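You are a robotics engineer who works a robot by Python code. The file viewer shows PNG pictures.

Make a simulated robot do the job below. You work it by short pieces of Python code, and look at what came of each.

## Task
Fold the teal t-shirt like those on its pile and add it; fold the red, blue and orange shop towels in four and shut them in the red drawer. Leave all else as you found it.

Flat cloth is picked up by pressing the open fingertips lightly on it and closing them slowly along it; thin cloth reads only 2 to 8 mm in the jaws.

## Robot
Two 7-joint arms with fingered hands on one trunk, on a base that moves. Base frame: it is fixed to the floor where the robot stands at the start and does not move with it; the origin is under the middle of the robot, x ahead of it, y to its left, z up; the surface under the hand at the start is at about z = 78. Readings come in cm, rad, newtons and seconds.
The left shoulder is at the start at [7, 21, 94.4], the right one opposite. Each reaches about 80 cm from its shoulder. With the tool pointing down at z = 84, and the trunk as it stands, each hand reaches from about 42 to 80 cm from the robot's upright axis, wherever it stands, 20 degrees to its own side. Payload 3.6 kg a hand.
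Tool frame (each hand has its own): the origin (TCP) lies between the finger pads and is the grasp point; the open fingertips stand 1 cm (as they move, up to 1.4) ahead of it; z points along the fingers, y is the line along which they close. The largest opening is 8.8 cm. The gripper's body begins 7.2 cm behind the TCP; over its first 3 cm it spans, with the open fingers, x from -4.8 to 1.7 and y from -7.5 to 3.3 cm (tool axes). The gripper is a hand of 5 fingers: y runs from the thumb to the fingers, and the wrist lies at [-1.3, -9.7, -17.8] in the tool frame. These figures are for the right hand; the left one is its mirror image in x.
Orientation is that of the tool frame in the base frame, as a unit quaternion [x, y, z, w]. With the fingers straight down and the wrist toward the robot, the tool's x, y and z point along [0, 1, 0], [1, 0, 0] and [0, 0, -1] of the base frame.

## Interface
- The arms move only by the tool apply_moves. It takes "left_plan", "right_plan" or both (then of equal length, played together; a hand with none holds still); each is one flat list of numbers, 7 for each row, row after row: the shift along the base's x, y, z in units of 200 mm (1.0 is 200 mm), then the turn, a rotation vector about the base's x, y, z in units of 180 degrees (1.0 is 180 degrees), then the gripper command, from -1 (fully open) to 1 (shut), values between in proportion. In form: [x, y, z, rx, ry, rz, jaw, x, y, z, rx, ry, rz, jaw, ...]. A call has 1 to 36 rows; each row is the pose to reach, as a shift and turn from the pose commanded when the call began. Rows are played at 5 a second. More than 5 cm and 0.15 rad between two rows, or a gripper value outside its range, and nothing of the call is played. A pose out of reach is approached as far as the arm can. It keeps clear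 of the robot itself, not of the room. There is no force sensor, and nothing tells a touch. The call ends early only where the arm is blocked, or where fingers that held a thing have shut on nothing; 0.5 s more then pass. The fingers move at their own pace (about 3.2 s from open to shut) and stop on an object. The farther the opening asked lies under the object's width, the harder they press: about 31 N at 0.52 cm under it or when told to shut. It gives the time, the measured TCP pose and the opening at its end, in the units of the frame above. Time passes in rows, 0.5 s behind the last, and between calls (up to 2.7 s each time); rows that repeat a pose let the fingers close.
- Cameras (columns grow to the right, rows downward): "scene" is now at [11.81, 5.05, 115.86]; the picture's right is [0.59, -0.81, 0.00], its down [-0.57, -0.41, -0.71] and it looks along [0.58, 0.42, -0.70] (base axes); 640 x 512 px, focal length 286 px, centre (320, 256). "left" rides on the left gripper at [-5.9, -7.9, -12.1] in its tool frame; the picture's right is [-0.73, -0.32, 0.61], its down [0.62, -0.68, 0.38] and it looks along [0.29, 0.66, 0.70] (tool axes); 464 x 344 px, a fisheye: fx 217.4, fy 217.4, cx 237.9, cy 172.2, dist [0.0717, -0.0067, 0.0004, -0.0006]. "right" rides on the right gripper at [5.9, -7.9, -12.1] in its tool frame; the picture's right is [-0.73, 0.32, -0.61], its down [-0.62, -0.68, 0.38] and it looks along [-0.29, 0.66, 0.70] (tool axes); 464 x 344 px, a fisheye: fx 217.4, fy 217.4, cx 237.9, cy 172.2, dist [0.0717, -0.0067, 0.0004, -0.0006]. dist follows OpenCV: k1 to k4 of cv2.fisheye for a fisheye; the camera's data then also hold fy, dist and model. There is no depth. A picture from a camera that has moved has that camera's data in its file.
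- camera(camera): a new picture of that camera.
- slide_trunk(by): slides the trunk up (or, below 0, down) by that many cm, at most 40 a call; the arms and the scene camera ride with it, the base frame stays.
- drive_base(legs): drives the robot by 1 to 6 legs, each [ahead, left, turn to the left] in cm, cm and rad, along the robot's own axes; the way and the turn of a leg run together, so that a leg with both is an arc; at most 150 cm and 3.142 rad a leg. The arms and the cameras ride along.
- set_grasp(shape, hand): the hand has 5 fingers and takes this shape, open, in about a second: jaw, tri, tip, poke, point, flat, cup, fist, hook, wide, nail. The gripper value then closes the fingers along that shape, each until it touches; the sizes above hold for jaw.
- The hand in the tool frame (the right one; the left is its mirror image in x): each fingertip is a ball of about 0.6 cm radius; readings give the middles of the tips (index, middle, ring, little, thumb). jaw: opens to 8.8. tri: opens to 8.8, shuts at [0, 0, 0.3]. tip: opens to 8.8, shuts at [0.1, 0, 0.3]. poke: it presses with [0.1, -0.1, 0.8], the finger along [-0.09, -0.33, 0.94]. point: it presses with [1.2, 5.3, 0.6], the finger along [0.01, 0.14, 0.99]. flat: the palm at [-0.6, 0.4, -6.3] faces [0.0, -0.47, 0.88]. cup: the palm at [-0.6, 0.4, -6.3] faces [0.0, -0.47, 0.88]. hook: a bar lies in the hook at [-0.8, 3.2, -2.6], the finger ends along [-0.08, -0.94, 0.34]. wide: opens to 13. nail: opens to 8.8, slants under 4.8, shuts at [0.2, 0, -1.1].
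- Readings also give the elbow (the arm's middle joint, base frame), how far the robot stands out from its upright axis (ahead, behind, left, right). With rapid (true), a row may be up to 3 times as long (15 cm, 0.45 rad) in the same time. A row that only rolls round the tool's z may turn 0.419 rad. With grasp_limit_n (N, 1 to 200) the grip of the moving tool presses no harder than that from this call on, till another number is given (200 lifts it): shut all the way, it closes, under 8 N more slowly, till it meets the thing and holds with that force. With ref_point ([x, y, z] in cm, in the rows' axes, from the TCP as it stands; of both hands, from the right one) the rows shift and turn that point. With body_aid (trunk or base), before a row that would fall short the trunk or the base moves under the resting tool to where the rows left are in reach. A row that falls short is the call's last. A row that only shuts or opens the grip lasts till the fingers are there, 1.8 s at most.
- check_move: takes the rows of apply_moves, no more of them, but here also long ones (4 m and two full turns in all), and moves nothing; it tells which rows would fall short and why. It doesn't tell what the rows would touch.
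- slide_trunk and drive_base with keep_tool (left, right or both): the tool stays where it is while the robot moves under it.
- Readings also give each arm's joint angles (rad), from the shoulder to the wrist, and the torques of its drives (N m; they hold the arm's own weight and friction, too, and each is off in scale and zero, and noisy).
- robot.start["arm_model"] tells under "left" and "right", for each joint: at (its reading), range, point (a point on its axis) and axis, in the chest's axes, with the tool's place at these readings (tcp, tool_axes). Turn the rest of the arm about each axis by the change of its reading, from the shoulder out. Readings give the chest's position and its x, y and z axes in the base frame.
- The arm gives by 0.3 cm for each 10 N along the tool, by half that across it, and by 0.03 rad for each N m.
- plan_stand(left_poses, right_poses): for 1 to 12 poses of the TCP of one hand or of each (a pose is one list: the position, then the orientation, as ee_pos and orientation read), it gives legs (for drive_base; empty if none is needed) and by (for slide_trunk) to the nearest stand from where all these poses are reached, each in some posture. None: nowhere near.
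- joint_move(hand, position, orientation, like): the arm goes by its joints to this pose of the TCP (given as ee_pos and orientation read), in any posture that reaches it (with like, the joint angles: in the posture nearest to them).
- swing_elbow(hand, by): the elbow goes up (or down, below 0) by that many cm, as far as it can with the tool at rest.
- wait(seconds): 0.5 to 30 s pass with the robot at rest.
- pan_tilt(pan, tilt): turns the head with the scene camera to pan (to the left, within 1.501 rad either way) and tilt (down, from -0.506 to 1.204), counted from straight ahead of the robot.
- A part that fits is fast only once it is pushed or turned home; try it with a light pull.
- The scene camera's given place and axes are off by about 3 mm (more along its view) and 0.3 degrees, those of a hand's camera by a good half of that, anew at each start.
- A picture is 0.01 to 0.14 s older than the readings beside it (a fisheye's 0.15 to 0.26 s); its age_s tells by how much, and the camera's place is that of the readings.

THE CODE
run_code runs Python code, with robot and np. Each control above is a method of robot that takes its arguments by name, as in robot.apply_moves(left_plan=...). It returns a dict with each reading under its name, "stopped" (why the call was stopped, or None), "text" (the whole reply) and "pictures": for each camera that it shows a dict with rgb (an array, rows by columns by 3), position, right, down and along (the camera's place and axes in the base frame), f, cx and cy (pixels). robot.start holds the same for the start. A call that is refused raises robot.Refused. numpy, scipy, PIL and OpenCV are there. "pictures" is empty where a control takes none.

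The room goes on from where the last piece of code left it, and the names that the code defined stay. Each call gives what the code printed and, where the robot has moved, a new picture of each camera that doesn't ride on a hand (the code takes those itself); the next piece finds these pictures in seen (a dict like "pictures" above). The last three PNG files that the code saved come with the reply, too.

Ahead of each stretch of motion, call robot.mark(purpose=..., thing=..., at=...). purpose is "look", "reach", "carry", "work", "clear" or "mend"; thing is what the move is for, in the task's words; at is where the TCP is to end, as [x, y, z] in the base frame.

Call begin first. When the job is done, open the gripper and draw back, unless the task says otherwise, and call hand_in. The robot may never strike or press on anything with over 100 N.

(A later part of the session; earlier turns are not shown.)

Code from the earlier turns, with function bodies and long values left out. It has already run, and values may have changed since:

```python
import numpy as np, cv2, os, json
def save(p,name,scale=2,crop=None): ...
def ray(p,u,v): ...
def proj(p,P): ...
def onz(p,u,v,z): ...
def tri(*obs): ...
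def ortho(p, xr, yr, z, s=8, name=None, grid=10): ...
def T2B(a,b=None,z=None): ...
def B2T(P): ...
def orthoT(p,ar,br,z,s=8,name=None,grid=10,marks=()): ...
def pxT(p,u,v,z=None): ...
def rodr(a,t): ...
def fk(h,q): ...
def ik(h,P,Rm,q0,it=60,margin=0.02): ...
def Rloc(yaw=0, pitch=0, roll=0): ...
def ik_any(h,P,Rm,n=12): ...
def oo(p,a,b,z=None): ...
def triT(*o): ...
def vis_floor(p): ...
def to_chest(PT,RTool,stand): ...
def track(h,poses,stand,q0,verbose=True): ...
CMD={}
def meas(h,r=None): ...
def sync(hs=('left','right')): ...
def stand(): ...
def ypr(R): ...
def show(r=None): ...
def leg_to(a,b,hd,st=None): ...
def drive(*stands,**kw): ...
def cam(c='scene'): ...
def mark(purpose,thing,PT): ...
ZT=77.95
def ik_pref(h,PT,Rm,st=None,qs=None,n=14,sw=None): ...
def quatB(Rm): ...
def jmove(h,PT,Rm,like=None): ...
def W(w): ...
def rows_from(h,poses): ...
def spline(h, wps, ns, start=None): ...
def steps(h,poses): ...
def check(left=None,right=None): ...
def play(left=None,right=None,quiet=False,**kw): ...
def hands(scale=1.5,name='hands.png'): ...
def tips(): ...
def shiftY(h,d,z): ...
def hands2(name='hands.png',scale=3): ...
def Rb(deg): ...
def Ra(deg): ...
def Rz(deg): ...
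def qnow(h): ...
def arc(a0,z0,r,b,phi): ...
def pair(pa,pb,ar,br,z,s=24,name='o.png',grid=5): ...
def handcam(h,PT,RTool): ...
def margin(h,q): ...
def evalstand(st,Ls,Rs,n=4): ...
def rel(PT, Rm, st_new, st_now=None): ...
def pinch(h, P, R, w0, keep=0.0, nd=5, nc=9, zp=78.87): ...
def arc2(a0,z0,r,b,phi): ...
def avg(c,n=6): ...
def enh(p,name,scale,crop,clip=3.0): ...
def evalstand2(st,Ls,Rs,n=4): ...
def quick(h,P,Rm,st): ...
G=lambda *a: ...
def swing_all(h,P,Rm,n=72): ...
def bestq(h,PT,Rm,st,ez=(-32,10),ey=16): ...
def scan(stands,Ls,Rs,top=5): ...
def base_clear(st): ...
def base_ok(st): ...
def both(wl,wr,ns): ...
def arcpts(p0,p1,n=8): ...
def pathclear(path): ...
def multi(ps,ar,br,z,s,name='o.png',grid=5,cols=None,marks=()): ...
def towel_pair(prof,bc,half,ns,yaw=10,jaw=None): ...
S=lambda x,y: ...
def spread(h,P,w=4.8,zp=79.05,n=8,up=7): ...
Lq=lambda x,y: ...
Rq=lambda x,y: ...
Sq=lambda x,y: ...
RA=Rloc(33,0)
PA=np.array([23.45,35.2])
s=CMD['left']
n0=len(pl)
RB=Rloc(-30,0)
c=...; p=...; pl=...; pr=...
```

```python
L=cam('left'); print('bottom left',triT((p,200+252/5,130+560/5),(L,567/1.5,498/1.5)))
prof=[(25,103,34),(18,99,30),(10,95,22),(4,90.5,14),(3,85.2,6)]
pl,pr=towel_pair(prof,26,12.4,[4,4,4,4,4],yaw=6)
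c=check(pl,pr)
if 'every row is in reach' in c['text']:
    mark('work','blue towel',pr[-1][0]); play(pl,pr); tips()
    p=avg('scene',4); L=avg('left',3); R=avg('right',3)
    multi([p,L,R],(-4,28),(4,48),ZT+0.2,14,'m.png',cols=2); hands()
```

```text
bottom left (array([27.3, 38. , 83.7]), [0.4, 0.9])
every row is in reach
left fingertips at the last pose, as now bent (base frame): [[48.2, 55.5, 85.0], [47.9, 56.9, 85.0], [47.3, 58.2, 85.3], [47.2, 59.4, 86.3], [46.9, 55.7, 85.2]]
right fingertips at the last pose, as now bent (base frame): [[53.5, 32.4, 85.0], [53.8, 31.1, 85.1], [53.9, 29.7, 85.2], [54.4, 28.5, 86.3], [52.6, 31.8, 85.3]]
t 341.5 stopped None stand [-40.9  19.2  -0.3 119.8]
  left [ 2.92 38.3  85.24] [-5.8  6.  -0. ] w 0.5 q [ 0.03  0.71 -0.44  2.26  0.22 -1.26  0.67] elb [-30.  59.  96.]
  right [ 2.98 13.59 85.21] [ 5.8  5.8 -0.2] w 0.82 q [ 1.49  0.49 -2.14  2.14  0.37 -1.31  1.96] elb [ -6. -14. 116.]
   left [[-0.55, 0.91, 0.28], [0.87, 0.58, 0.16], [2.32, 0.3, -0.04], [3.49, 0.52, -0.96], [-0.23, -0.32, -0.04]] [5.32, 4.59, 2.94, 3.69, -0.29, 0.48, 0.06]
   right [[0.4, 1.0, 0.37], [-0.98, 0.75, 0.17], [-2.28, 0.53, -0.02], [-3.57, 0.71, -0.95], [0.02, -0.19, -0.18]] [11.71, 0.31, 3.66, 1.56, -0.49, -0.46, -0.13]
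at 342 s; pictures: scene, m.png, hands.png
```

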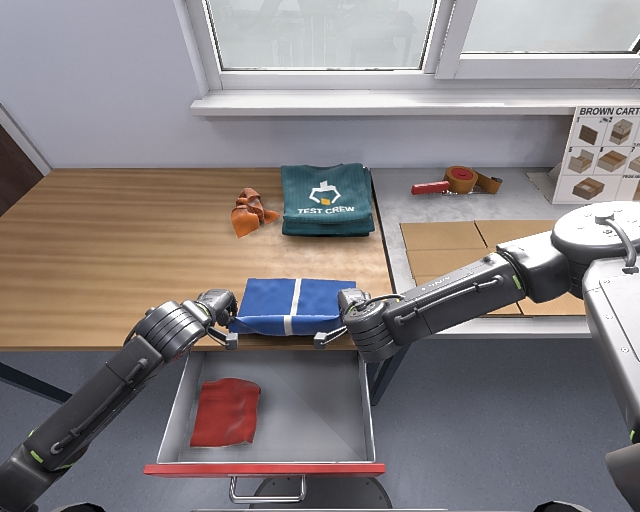

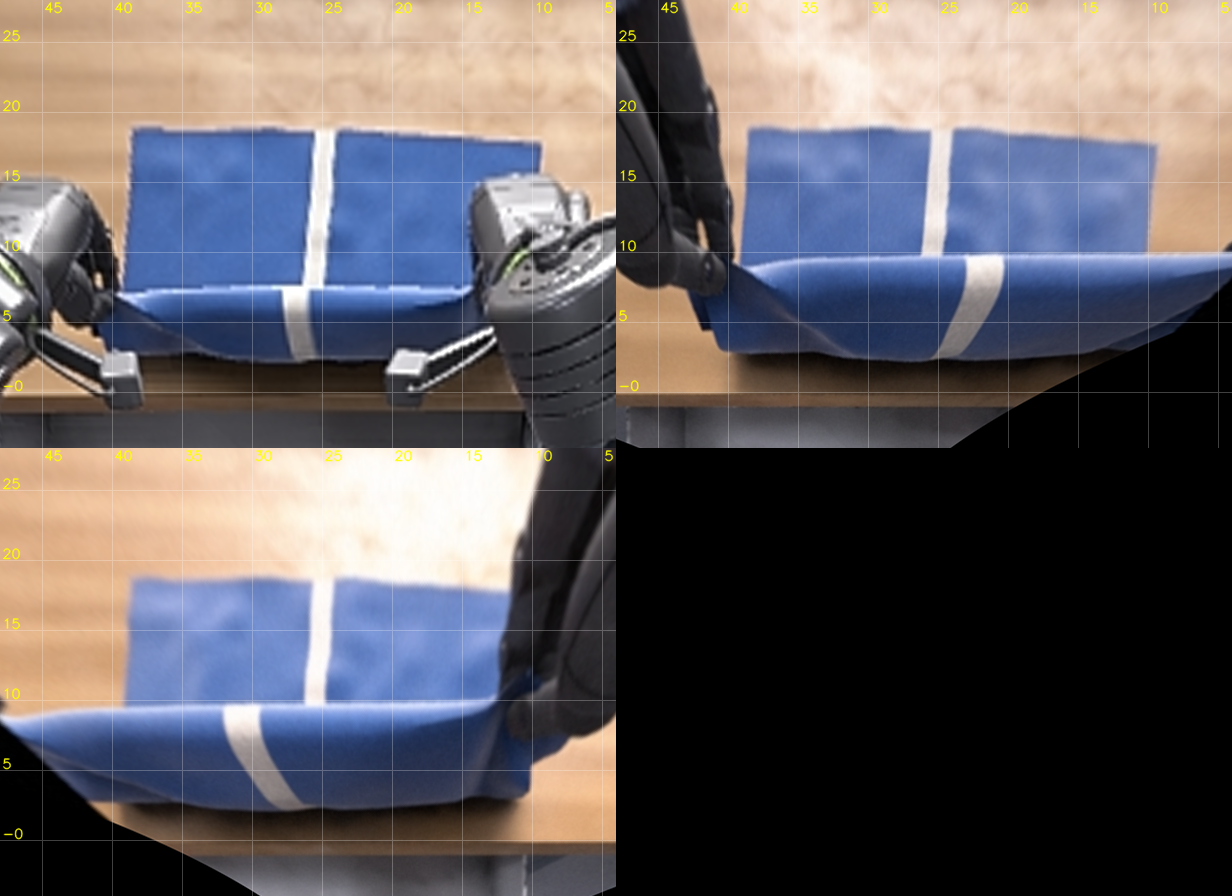

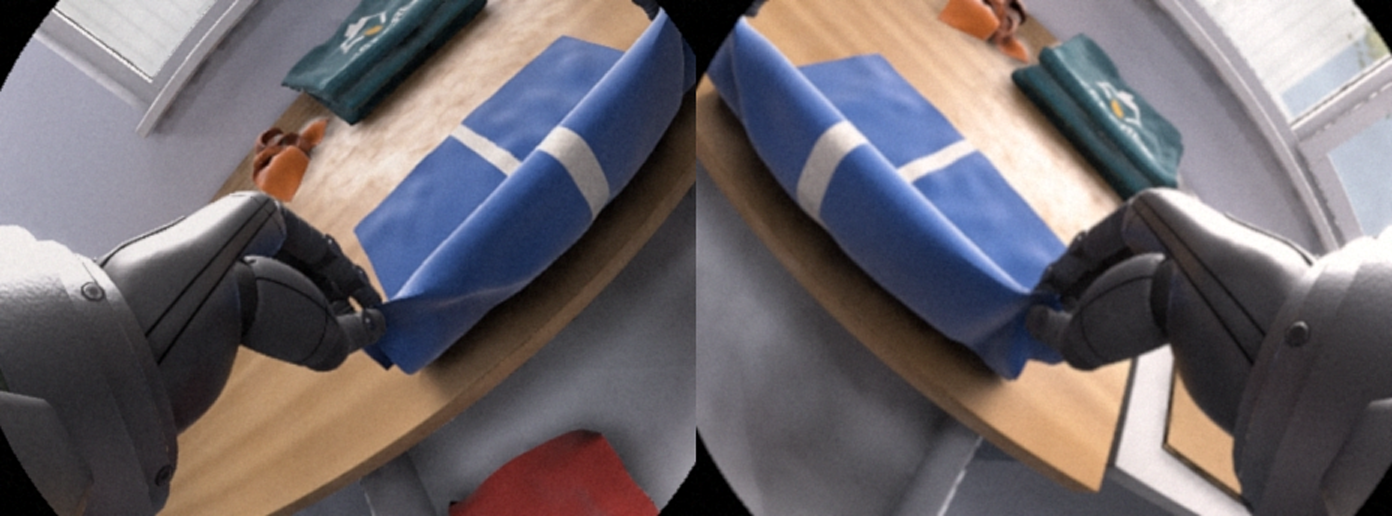

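```python
prof=[(7.6,84.4,10,25.4),(11.0,82.6,10,24.8),(12.3,80.4,4,24.7)]
pl,pr=both([((a,bc+12.4,z),Rloc(-6,p),None) for (a,z,p,bc) in prof],[((a-d,bc-12.4,z),Rloc(4,p),None) for (a,z,p,bc),d in zip(prof,(0.6,1.0,1.1))],[4,3,3])
c=check(pl,pr)
if 'every row is in reach' in c['text']:
    mark('work','blue towel',pr[-1][0]); play(pl,pr); tips()
    p=avg('scene',4); L=avg('left',3); R=avg('right',3)
    multi([p,L,R],(-2,24),(4,44),ZT+0.5,16,'m.png',cols=2); hands2()
```

```text
every row is in reach
left fingertips at the last pose, as now bent (base frame): [[57.5, 56.3, 80.2], [57.1, 57.7, 80.3], [56.6, 59.0, 80.4], [56.6, 60.2, 81.5], [56.3, 56.5, 80.4]]
right fingertips at the last pose, as now bent (base frame): [[61.8, 33.0, 80.2], [62.0, 31.6, 80.2], [62.1, 30.2, 80.4], [62.6, 29.0, 81.4], [60.8, 32.3, 80.5]]
t 344.5 stopped None stand [-40.9  19.2  -0.3 119.9]
  left [12.26 37.   80.42] [-5.8  3.9 -0.2] w 0.5 q [ 0.29  0.53 -0.54  1.8   0.26 -1.13  0.54] elb [-24.  54.  94.]
  right [11.19 12.24 80.44] [3.9 3.8 0. ] w 0.82 q [ 1.45  0.44 -2.16  1.76  0.43 -1.01  1.87] elb [ -6. -13. 115.]
   left [[-0.55, 0.91, 0.28], [0.87, 0.58, 0.16], [2.32, 0.3, -0.04], [3.49, 0.52, -0.96], [-0.23, -0.32, -0.04]] [8.39, 3.5, 3.32, 4.24, -0.18, 0.4, 0.05]
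   right [[0.4, 1.0, 0.37], [-0.98, 0.75, 0.17], [-2.28, 0.53, -0.02], [-3.57, 0.71, -0.95], [0.02, -0.19, -0.18]] [12.66, 0.1, 3.58, 0.98, -0.46, -0.38, -0.08]
at 348 s; pictures: scene, m.png, hands.png
```

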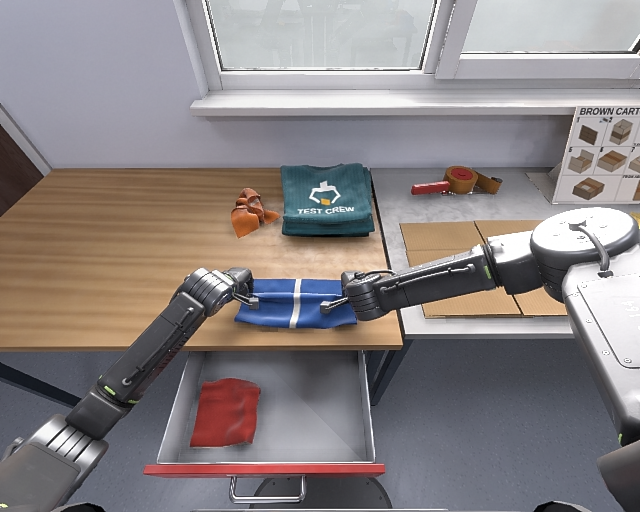

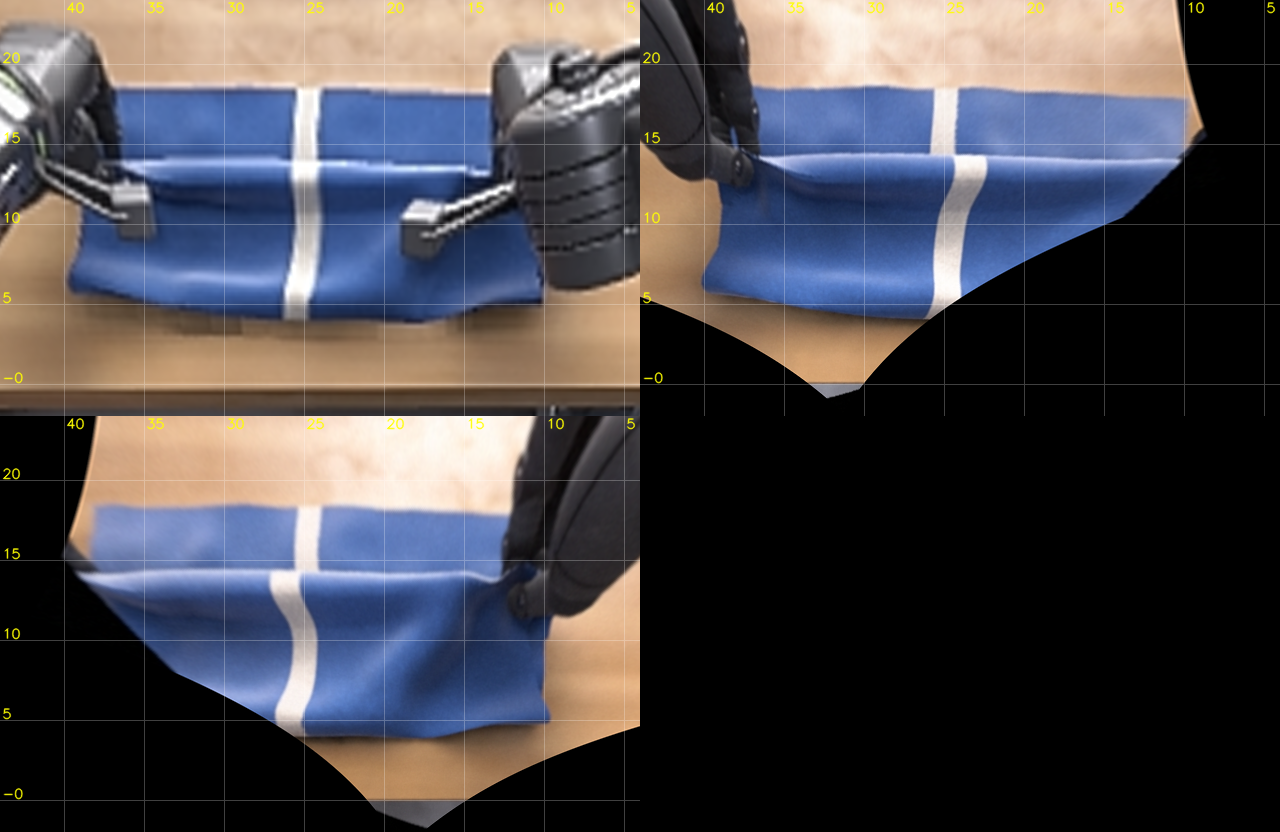

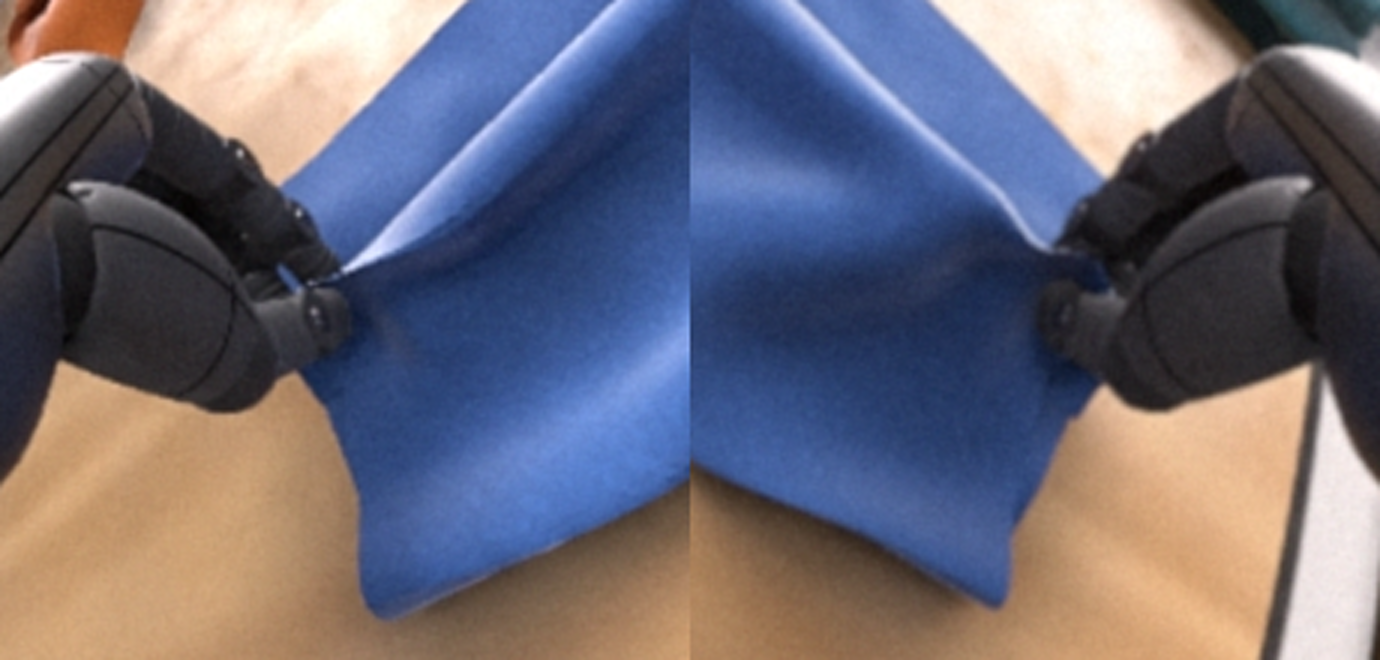

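```python
def spread2(h,P,R,w=4.9,zp=79.0,n=8,up=7,side=0.0):
    P=np.array([P[0],P[1],zp]); d=np.array([w/2-0.3,side,0.12])
    return spline(h,[(P,R,None),(P+[0.3,0,0],R,W(1.3)),(P+d,R,W(w)),(None,None,None),(P+d+[0,0,up],R,W(w))],[3,2,n,1,4])
pl=spread2('left',(12.0,37.1),Rloc(-6,0),side=0.3); pr=spread2('right',(10.9,12.3),Rloc(4,0),side=-0.3)
c=check(pl,pr)
if 'every row is in reach' in c['text']:
    mark('clear','blue towel',pr[-1][0])
    play(pl,pr)
    p=avg('scene',4); L=avg('left',3); R=avg('right',3)
    multi([p,L,R],(-2,24),(4,44),ZT+0.5,16,'m.png',cols=2); hands2()
```

```text
every row is in reach
left fingertips at the last pose, as now bent (base frame): [[59.3, 57.0, 85.8], [58.8, 58.4, 85.9], [58.3, 59.7, 86.1], [58.4, 60.9, 87.1], [58.0, 57.2, 86.1]]
right fingertips at the last pose, as now bent (base frame): [[63.7, 33.1, 85.8], [63.9, 31.8, 85.9], [64.0, 30.3, 86.1], [64.5, 29.1, 87.1], [62.7, 32.5, 86.2]]
t 352.8 stopped None stand [-40.9  19.2  -0.3 119.9]
  left [14.2  37.41 86.14] [-5.9  0.1 -0.1] w 4.88 q [ 0.47  0.56 -0.56  1.82  0.42 -1.32  0.52] elb [-20.  55.  97.]
  right [13.06 11.99 86.11] [ 4.1  0.1 -0.2] w 4.92 q [ 1.61  0.45 -2.14  1.78  0.7  -0.97  1.71] elb [ -5. -13. 120.]
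at 353 s; pictures: scene, m.png, hands.png
```

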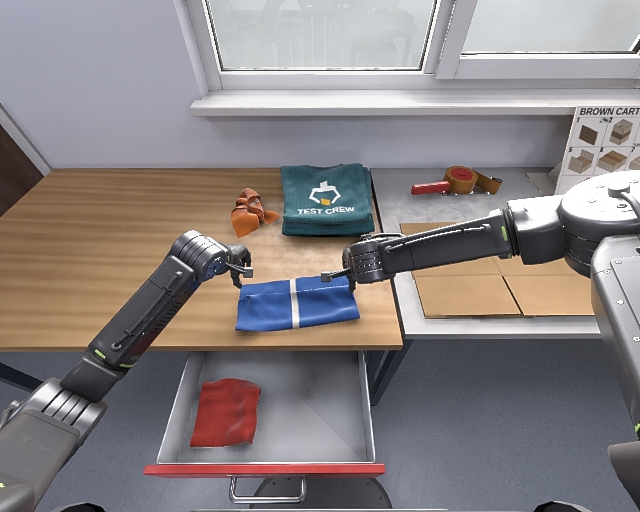

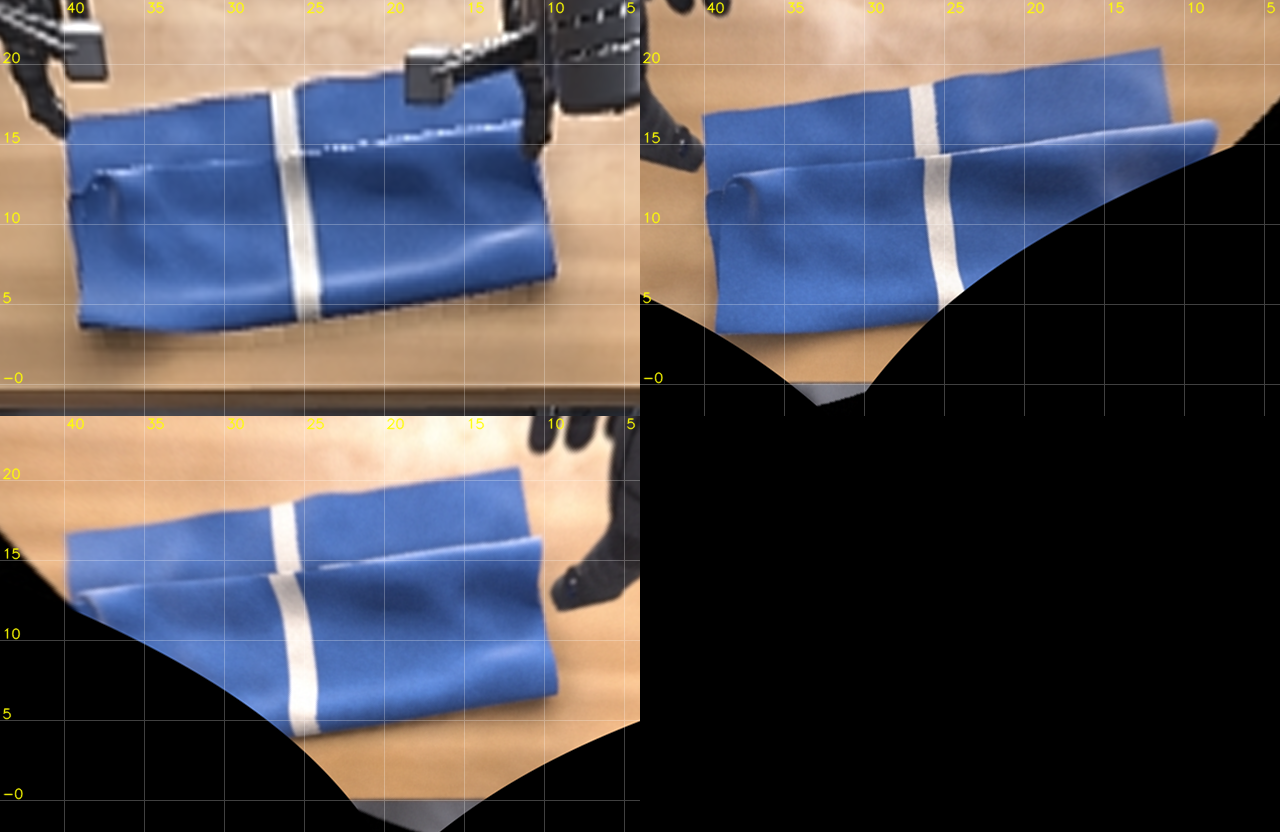

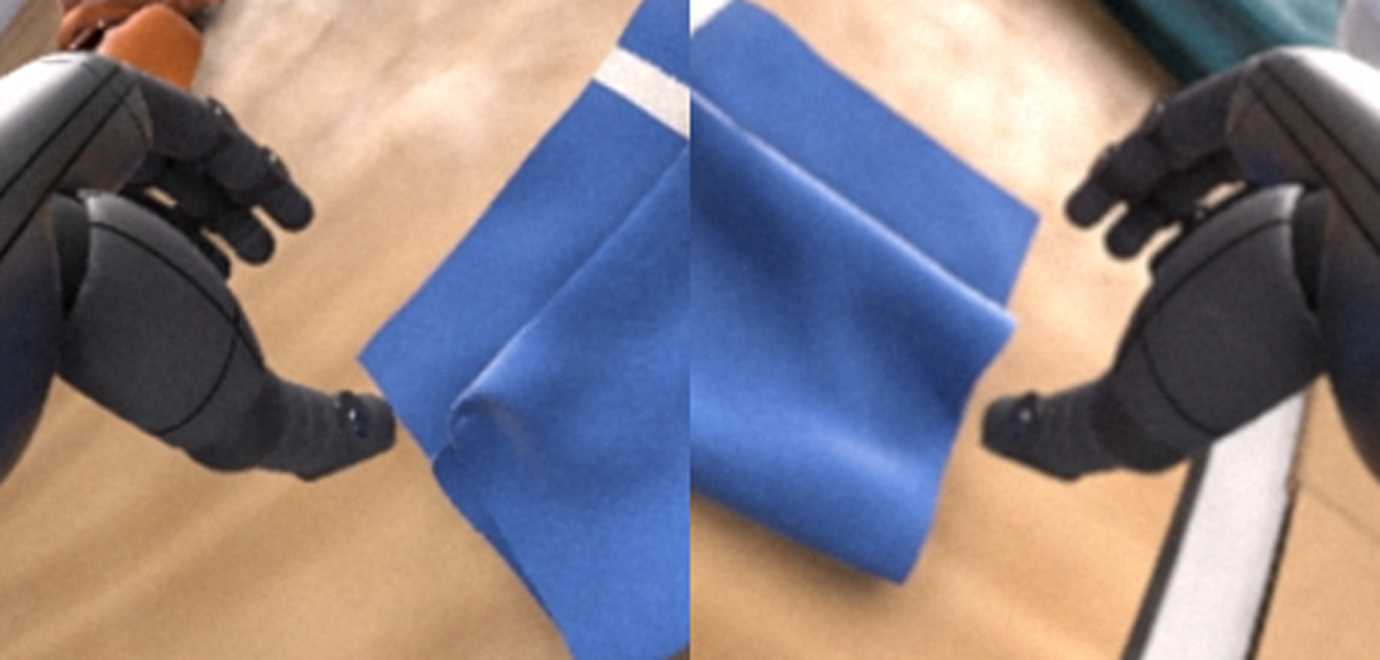

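```python
RL=Rloc(2,0); RR=Rloc(7,0)
pl=pinch('left',(12.0,36.6),RL,2.6,keep=-0.5,nd=5,nc=5,zp=79.3)
pr=pinch('right',(14.4,13.2),RR,3.4,keep=0,nd=5,nc=5,zp=79.9)
n0=len(pl)
pl+=spline('left',[((11.2,36.6,82),Rloc(2,14),1),((11.3,36.7,83.3),Rloc(2,42),1)],[3,4],start=pl[-1])
pr+=spline('right',[((14.2,13.2,82.3),Rloc(7,14),1),((14.2,13.1,83.3),Rloc(7,42),1)],[3,4],start=pr[-1])
c=check(pl,pr)
if 'every row is in reach' in c['text']:
    mark('mend','blue towel',pr[-1][0])
    r=play(pl[:n0],pr[:n0],grasp_limit_n=12); tips()
    if min(r['left_grip_width'],r['right_grip_width'])>0.35:
        play(pl[n0:],pr[n0:]); tips()
    p=avg('scene',4); L=avg('left',3); R=avg('right',3)
    enh(p,'s.png',7,(215,250,385,345)); hands2()
```

```text
every row is in reach
left fingertips at the last pose, as now bent (base frame): [[58.2, 56.2, 85.1], [57.8, 57.6, 85.1], [57.3, 58.9, 85.3], [56.5, 59.9, 86.3], [53.7, 55.5, 81.0]]
right fingertips at the last pose, as now bent (base frame): [[65.8, 35.0, 85.1], [66.5, 33.6, 85.1], [66.7, 32.3, 85.4], [66.5, 31.0, 86.2], [61.7, 33.0, 81.0]]
t 357.5 stopped None stand [-40.9  19.2  -0.3 120. ]
  left [11.67 36.54 79.27] [ 1.8 -0.1 -0.1] w 0.84 q [ 0.32  0.5  -0.6   1.77  0.2  -1.23  0.69] elb [-23.  53.  94.]
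  right [14.41 13.18 79.89] [ 7.   0.2 -0. ] w 0.94 q [ 1.46  0.37 -2.17  1.58  0.6  -0.84  1.7 ] elb [ -5. -11. 115.]
   left [[-0.46, 0.88, 0.28], [0.89, 1.03, 0.3], [2.31, 0.47, -0.06], [3.56, 0.7, -1.03], [-0.1, -0.27, 0.01]] [9.1, 3.09, 3.01, 4.18, -0.2, 0.37, 0.06]
   right [[0.44, 0.88, 0.17], [-0.9, 0.95, 0.12], [-2.23, 0.51, 0.07], [-3.6, 0.76, -1.02], [0.09, -0.27, 0.03]] [13.75, -0.11, 3.7, 0.02, -0.41, -0.21, -0.16]
t 359.6 stopped None stand [-40.9  19.2  -0.3 119.9]
  left [11.36 36.66 83.35] [ 1.8 41.8  0.2] w 0.58 q [-0.09  0.41 -0.44  1.9  -0.8  -0.61  1.17] elb [-34.  51.  91.]
  right [14.2  13.03 83.31] [ 7.  41.9  0.1] w 0.92 q [ 1.16  0.48 -2.08  1.73 -0.49 -1.32  2.12] elb [ -9. -14. 107.]
   left [[-0.46, 0.88, 0.28], [1.02, 0.86, 0.24], [2.32, 0.42, 0.03], [3.58, 0.53, -1.02], [-0.1, -0.27, 0.01]] [4.85, 2.21, 1.93, 4.78, -0.38, 0.36, 0.09]
   right [[0.55, 0.85, 0.27], [-0.9, 0.95, 0.12], [-2.23, 0.48, 0.12], [-3.6, 0.76, -1.02], [0.09, -0.27, 0.03]] [11.21, -0.45, 3.6, 1.42, -0.77, -0.61, -0.14]
at 360 s; pictures: scene, s.png, hands.png
```

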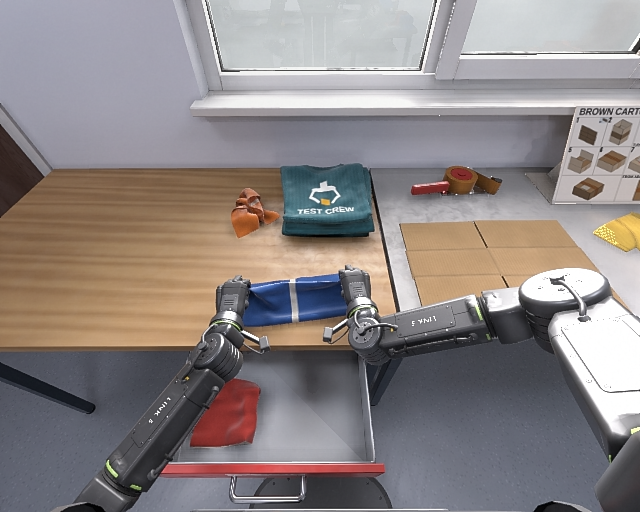

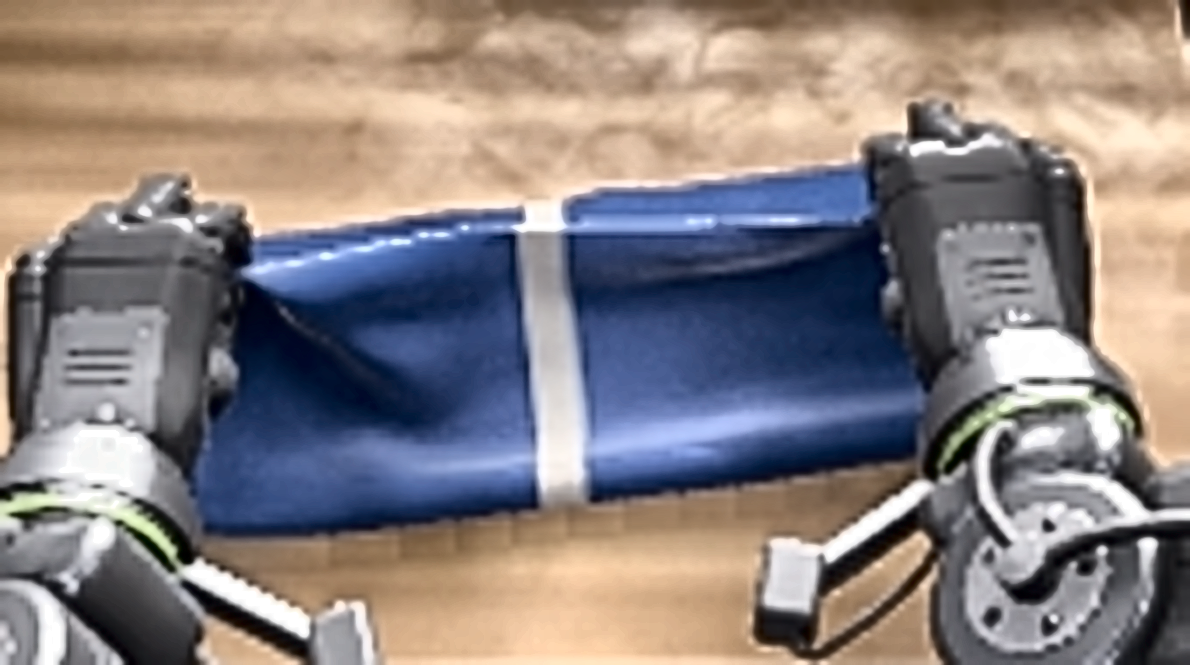

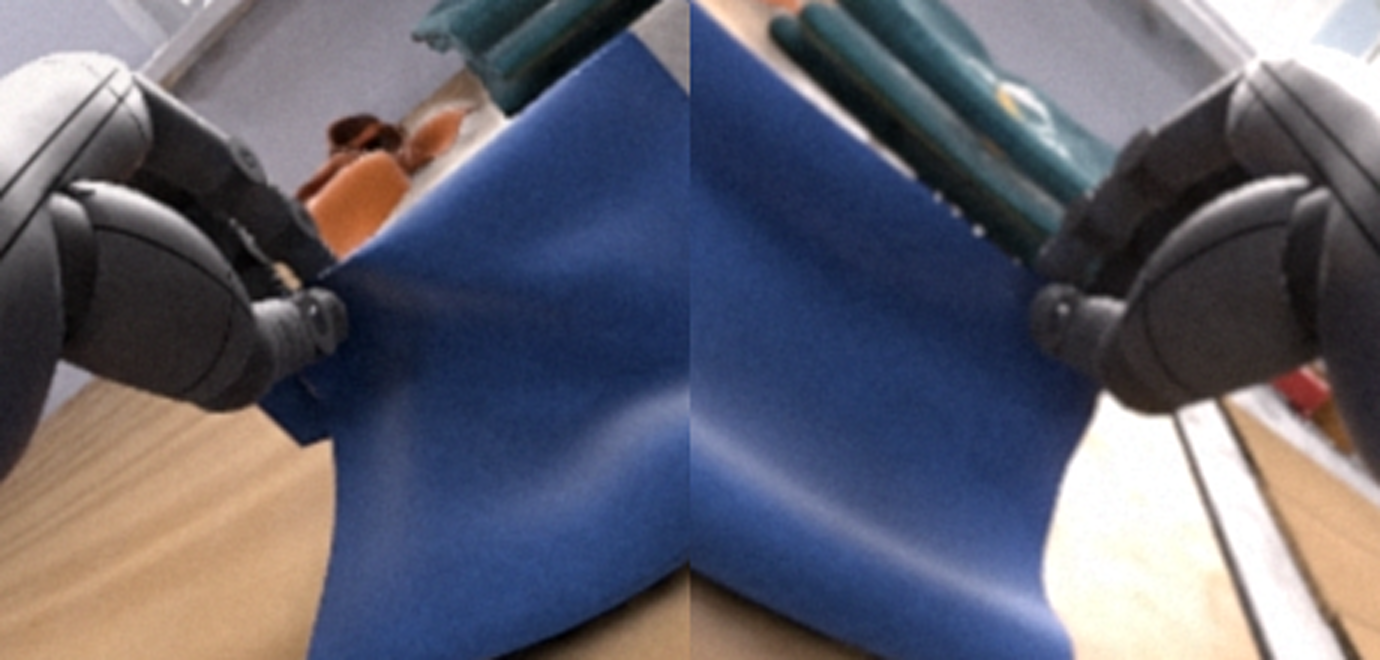

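```python
pl,pr=both([((11.0,36.7,81.4),None,None),((8.3,36.5,80.2),Rloc(2,40),None)],[((13.9,13.1,81.4),None,None),((11.2,12.9,80.2),Rloc(7,40),None)],[3,4])
c=check(pl,pr)
if 'every row is in reach' in c['text']:
    mark('mend','blue towel',pr[-1][0]); play(pl,pr); tips()
    p=avg('scene',6); L=avg('left',3); R=avg('right',3)
    enh(p,'s.png',7,(215,250,385,345)); hands(); orthoT(p,(-2,24),(4,44),ZT+0.5,25,'o.png',5)
```

```text
every row is in reach
left fingertips at the last pose, as now bent (base frame): [[53.8, 54.9, 80.6], [53.4, 56.4, 80.6], [52.5, 57.5, 80.5], [51.6, 58.6, 81.3], [52.6, 55.1, 80.0]]
right fingertips at the last pose, as now bent (base frame): [[61.5, 33.6, 80.5], [61.9, 32.3, 80.6], [62.0, 30.9, 80.4], [62.0, 29.4, 81.4], [60.6, 32.9, 80.0]]
t 361.7 stopped None stand [-40.9  19.2  -0.3 119.9]
  left [ 8.3  36.45 80.2 ] [ 1.9 39.9  0.2] w 0.49 q [-0.18  0.39 -0.44  1.89 -0.92 -0.58  1.25] elb [-36.  51.  91.]
  right [11.19 12.81 80.24] [ 6.9 40.1  0.1] w 0.91 q [ 0.92  0.54 -1.87  1.73 -0.63 -1.26  1.99] elb [-12. -16. 102.]
   left [[-0.53, 0.97, 0.43], [0.84, 0.78, 0.31], [2.24, 0.23, -0.01], [3.58, 0.53, -1.02], [-0.09, -0.32, 0.12]] [4.44, 1.95, 1.11, 4.87, -0.38, 0.3, 0.08]
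   right [[0.55, 0.85, 0.27], [-0.9, 0.95, 0.12], [-2.23, 0.48, 0.12], [-3.6, 0.76, -1.02], [0.09, -0.27, 0.03]] [9.73, 1.34, 3.16, 2.58, -0.76, -0.47, -0.12]
at 362 s; pictures: scene, s.png, hands.png, o.png
```

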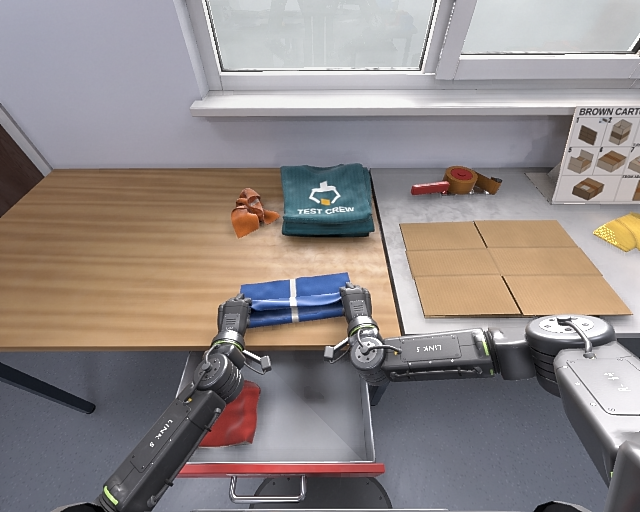

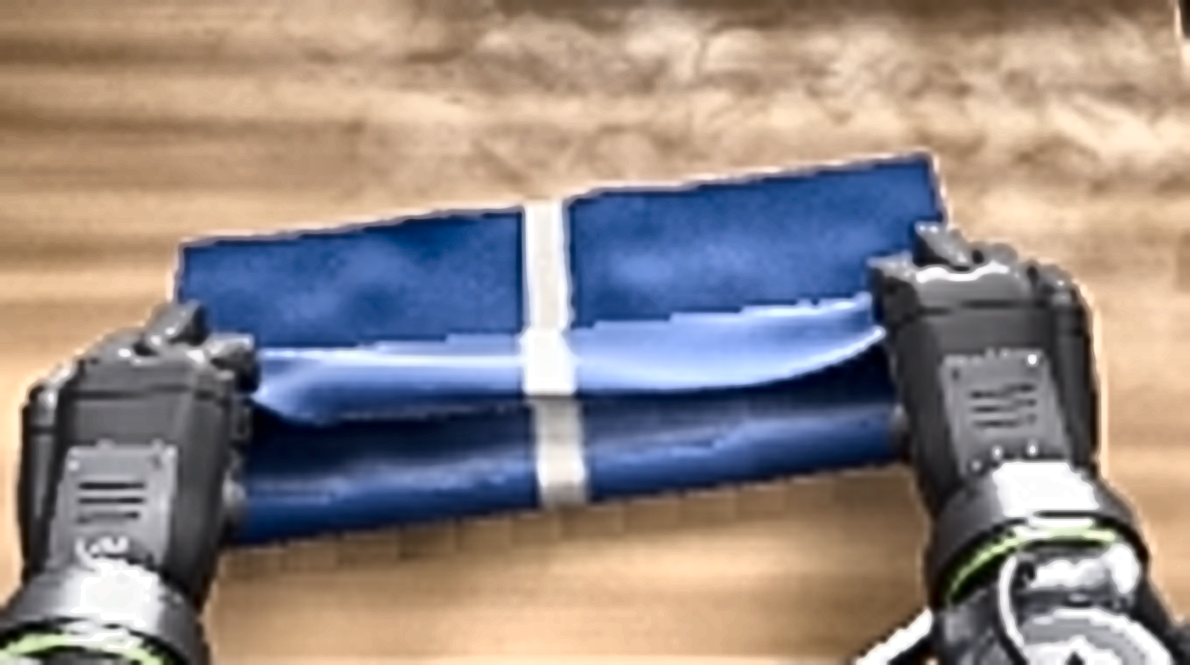

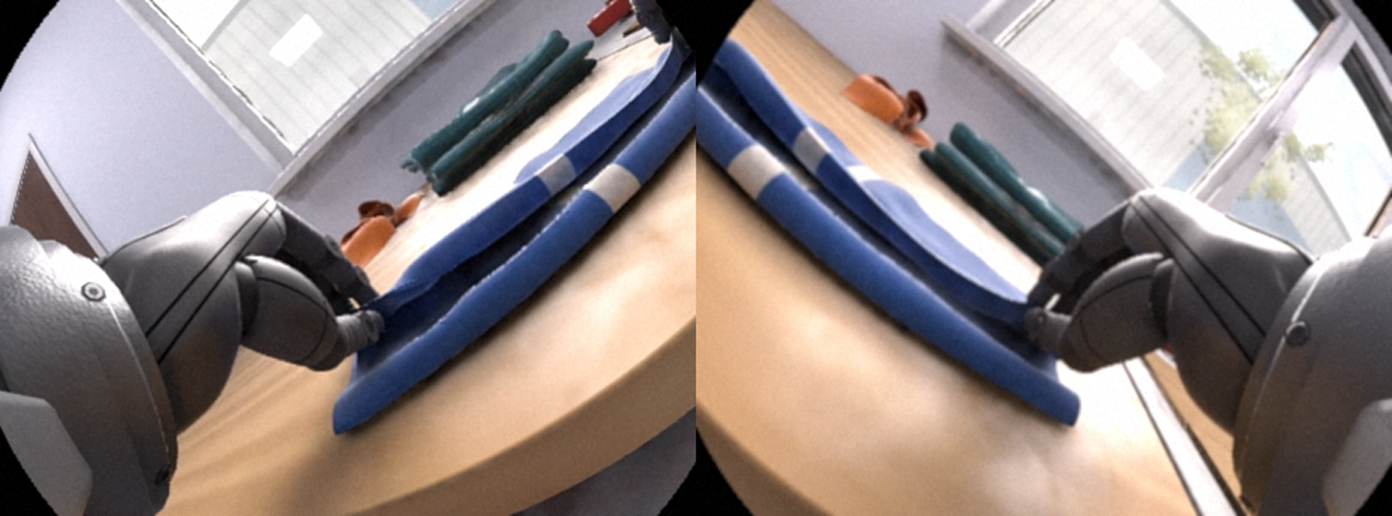

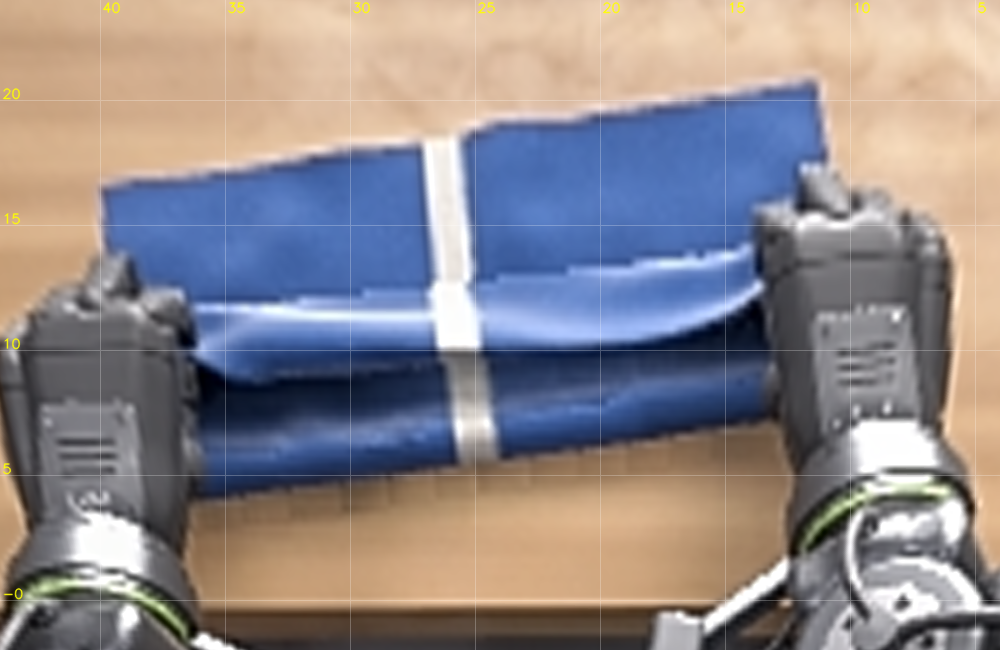

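```python
def finish_fold(h,P,yaw,dirv,w=4.4,zp=79.05,up=7):
    P=np.array([P[0],P[1],zp]); u=np.array([*dirv,0.]); d=u*(w/2-0.3)+[0,0,0.1]
    return spline(h,[(P-u*0.6+[0,0,0.75],Rloc(yaw,38),None),(P+[0,0,0.3],Rloc(yaw,15),None),(P,Rloc(yaw,0),None),(P+u*0.3,None,W(1.3)),(P+d,None,W(w)),(None,None,None),(P+d+[0,0,up],None,None)],[3,3,3,2,7,1,4])
pl=finish_fold('left',(10.8,36.9),4,(0.985,0.17)); pr=finish_fold('right',(14.1,13.2),7,(1,0.05))
c=check(pl,pr)
if 'every row is in reach' in c['text']:
    mark('mend','blue towel',pr[-1][0]); play(pl,pr)
    p=avg('scene',4); L=avg('left',3); R=avg('right',3)
    multi([p,L,R],(-2,26),(4,44),ZT+0.5,16,'m.png',cols=2); hands2()
```

```text
every row is in reach
left fingertips at the last pose, as now bent (base frame): [[57.9, 56.7, 85.8], [57.4, 58.0, 85.9], [56.5, 59.2, 86.2], [56.3, 60.5, 87.2], [56.6, 56.7, 86.1]]
right fingertips at the last pose, as now bent (base frame): [[66.1, 35.1, 85.8], [66.6, 33.8, 85.9], [66.7, 32.3, 86.0], [67.3, 31.2, 87.1], [65.1, 34.3, 86.1]]
t 367.3 stopped None stand [-40.9  19.2  -0.3 119.9]
  left [12.71 37.12 86.15] [ 3.8  0.2 -0. ] w 4.33 q [ 0.48  0.59 -0.65  1.88  0.31 -1.41  0.78] elb [-20.  55.  97.]
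  right [15.98 13.24 86.12] [ 6.8 -0.1  0.1] w 4.31 q [ 1.35  0.49 -1.78  1.64  0.68 -1.04  1.36] elb [ -6. -14. 113.]
at 367 s; pictures: scene, m.png, hands.png
```

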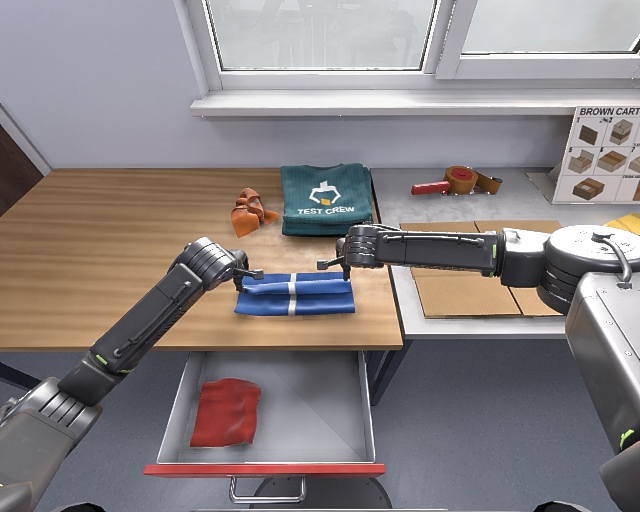

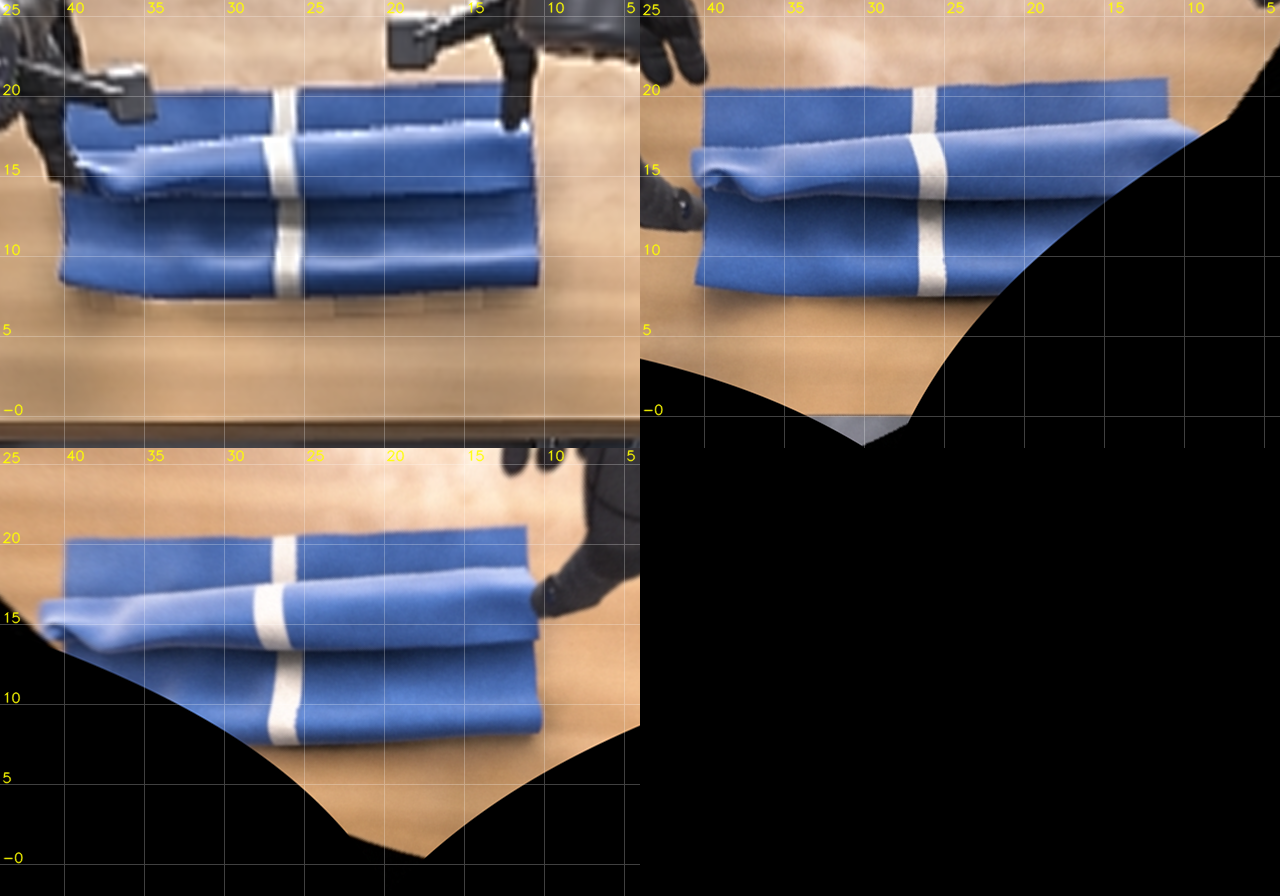

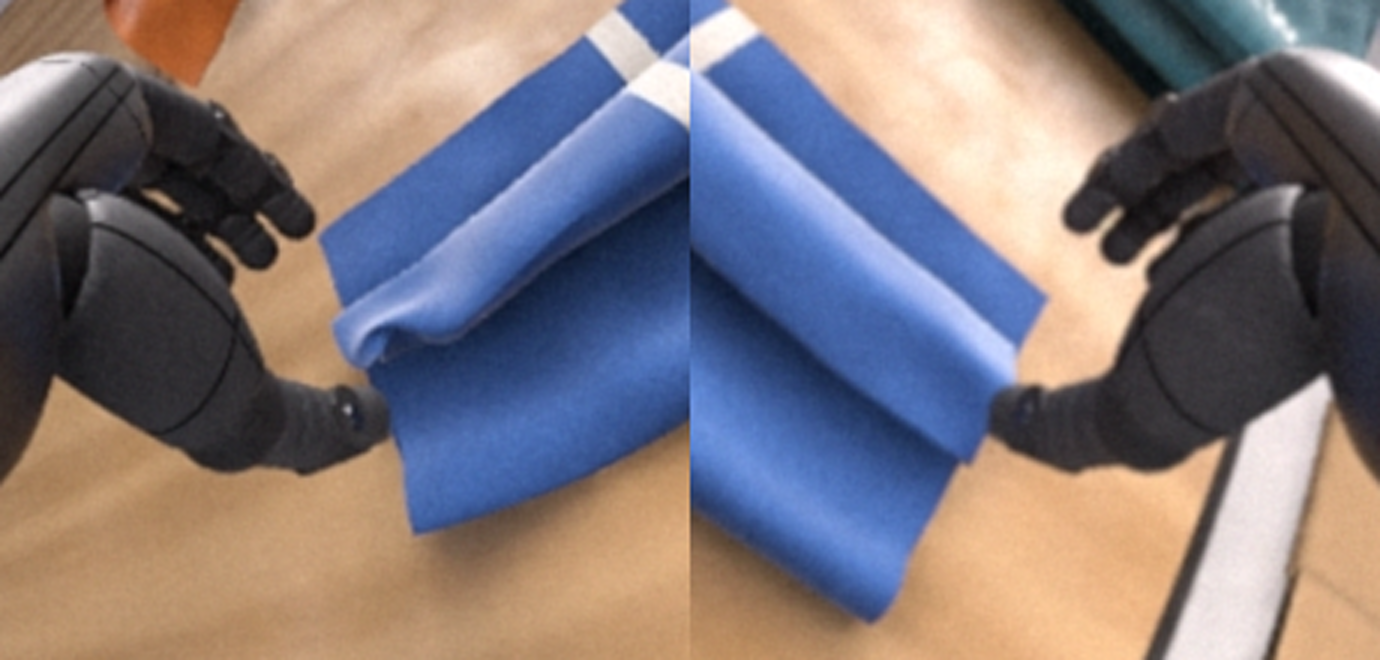

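```python
pr=spline('right',[((15,3,86),Rloc(45,12),None),((13,-1,83.5),Rloc(70,28),None)],[6,5])
c=check(None,pr)
if 'every row is in reach' in c['text']:
    mark('look','blue towel',pr[-1][0]); play(None,pr)
    R=avg('right',8); save(R,'r.png',3); L=avg('left',6); enh(L,'l.png',7,(215,130,370,290))
```

```text
every row is in reach
right fingertips at the last pose, as now bent (base frame): [[65.5, 22.4, 84.5], [66.9, 22.2, 84.5], [68.3, 21.9, 84.7], [69.5, 21.4, 85.8], [65.4, 17.4, 82.0]]
t 370.5 stopped None stand [-40.9  19.2  -0.3 119.9]
  left [12.69 37.09 86.16] [ 3.8  0.1 -0.1] w 4.33 q [ 0.47  0.58 -0.64  1.88  0.31 -1.41  0.78] elb [-20.  55.  97.]
  right [12.98 -1.14 83.49] [69.8 27.9  0.2] w 4.32 q [ 1.51  0.78 -2.42  1.29  0.55  0.76  0.76] elb [-11. -22. 116.]
at 371 s; pictures: scene, r.png, l.png
```

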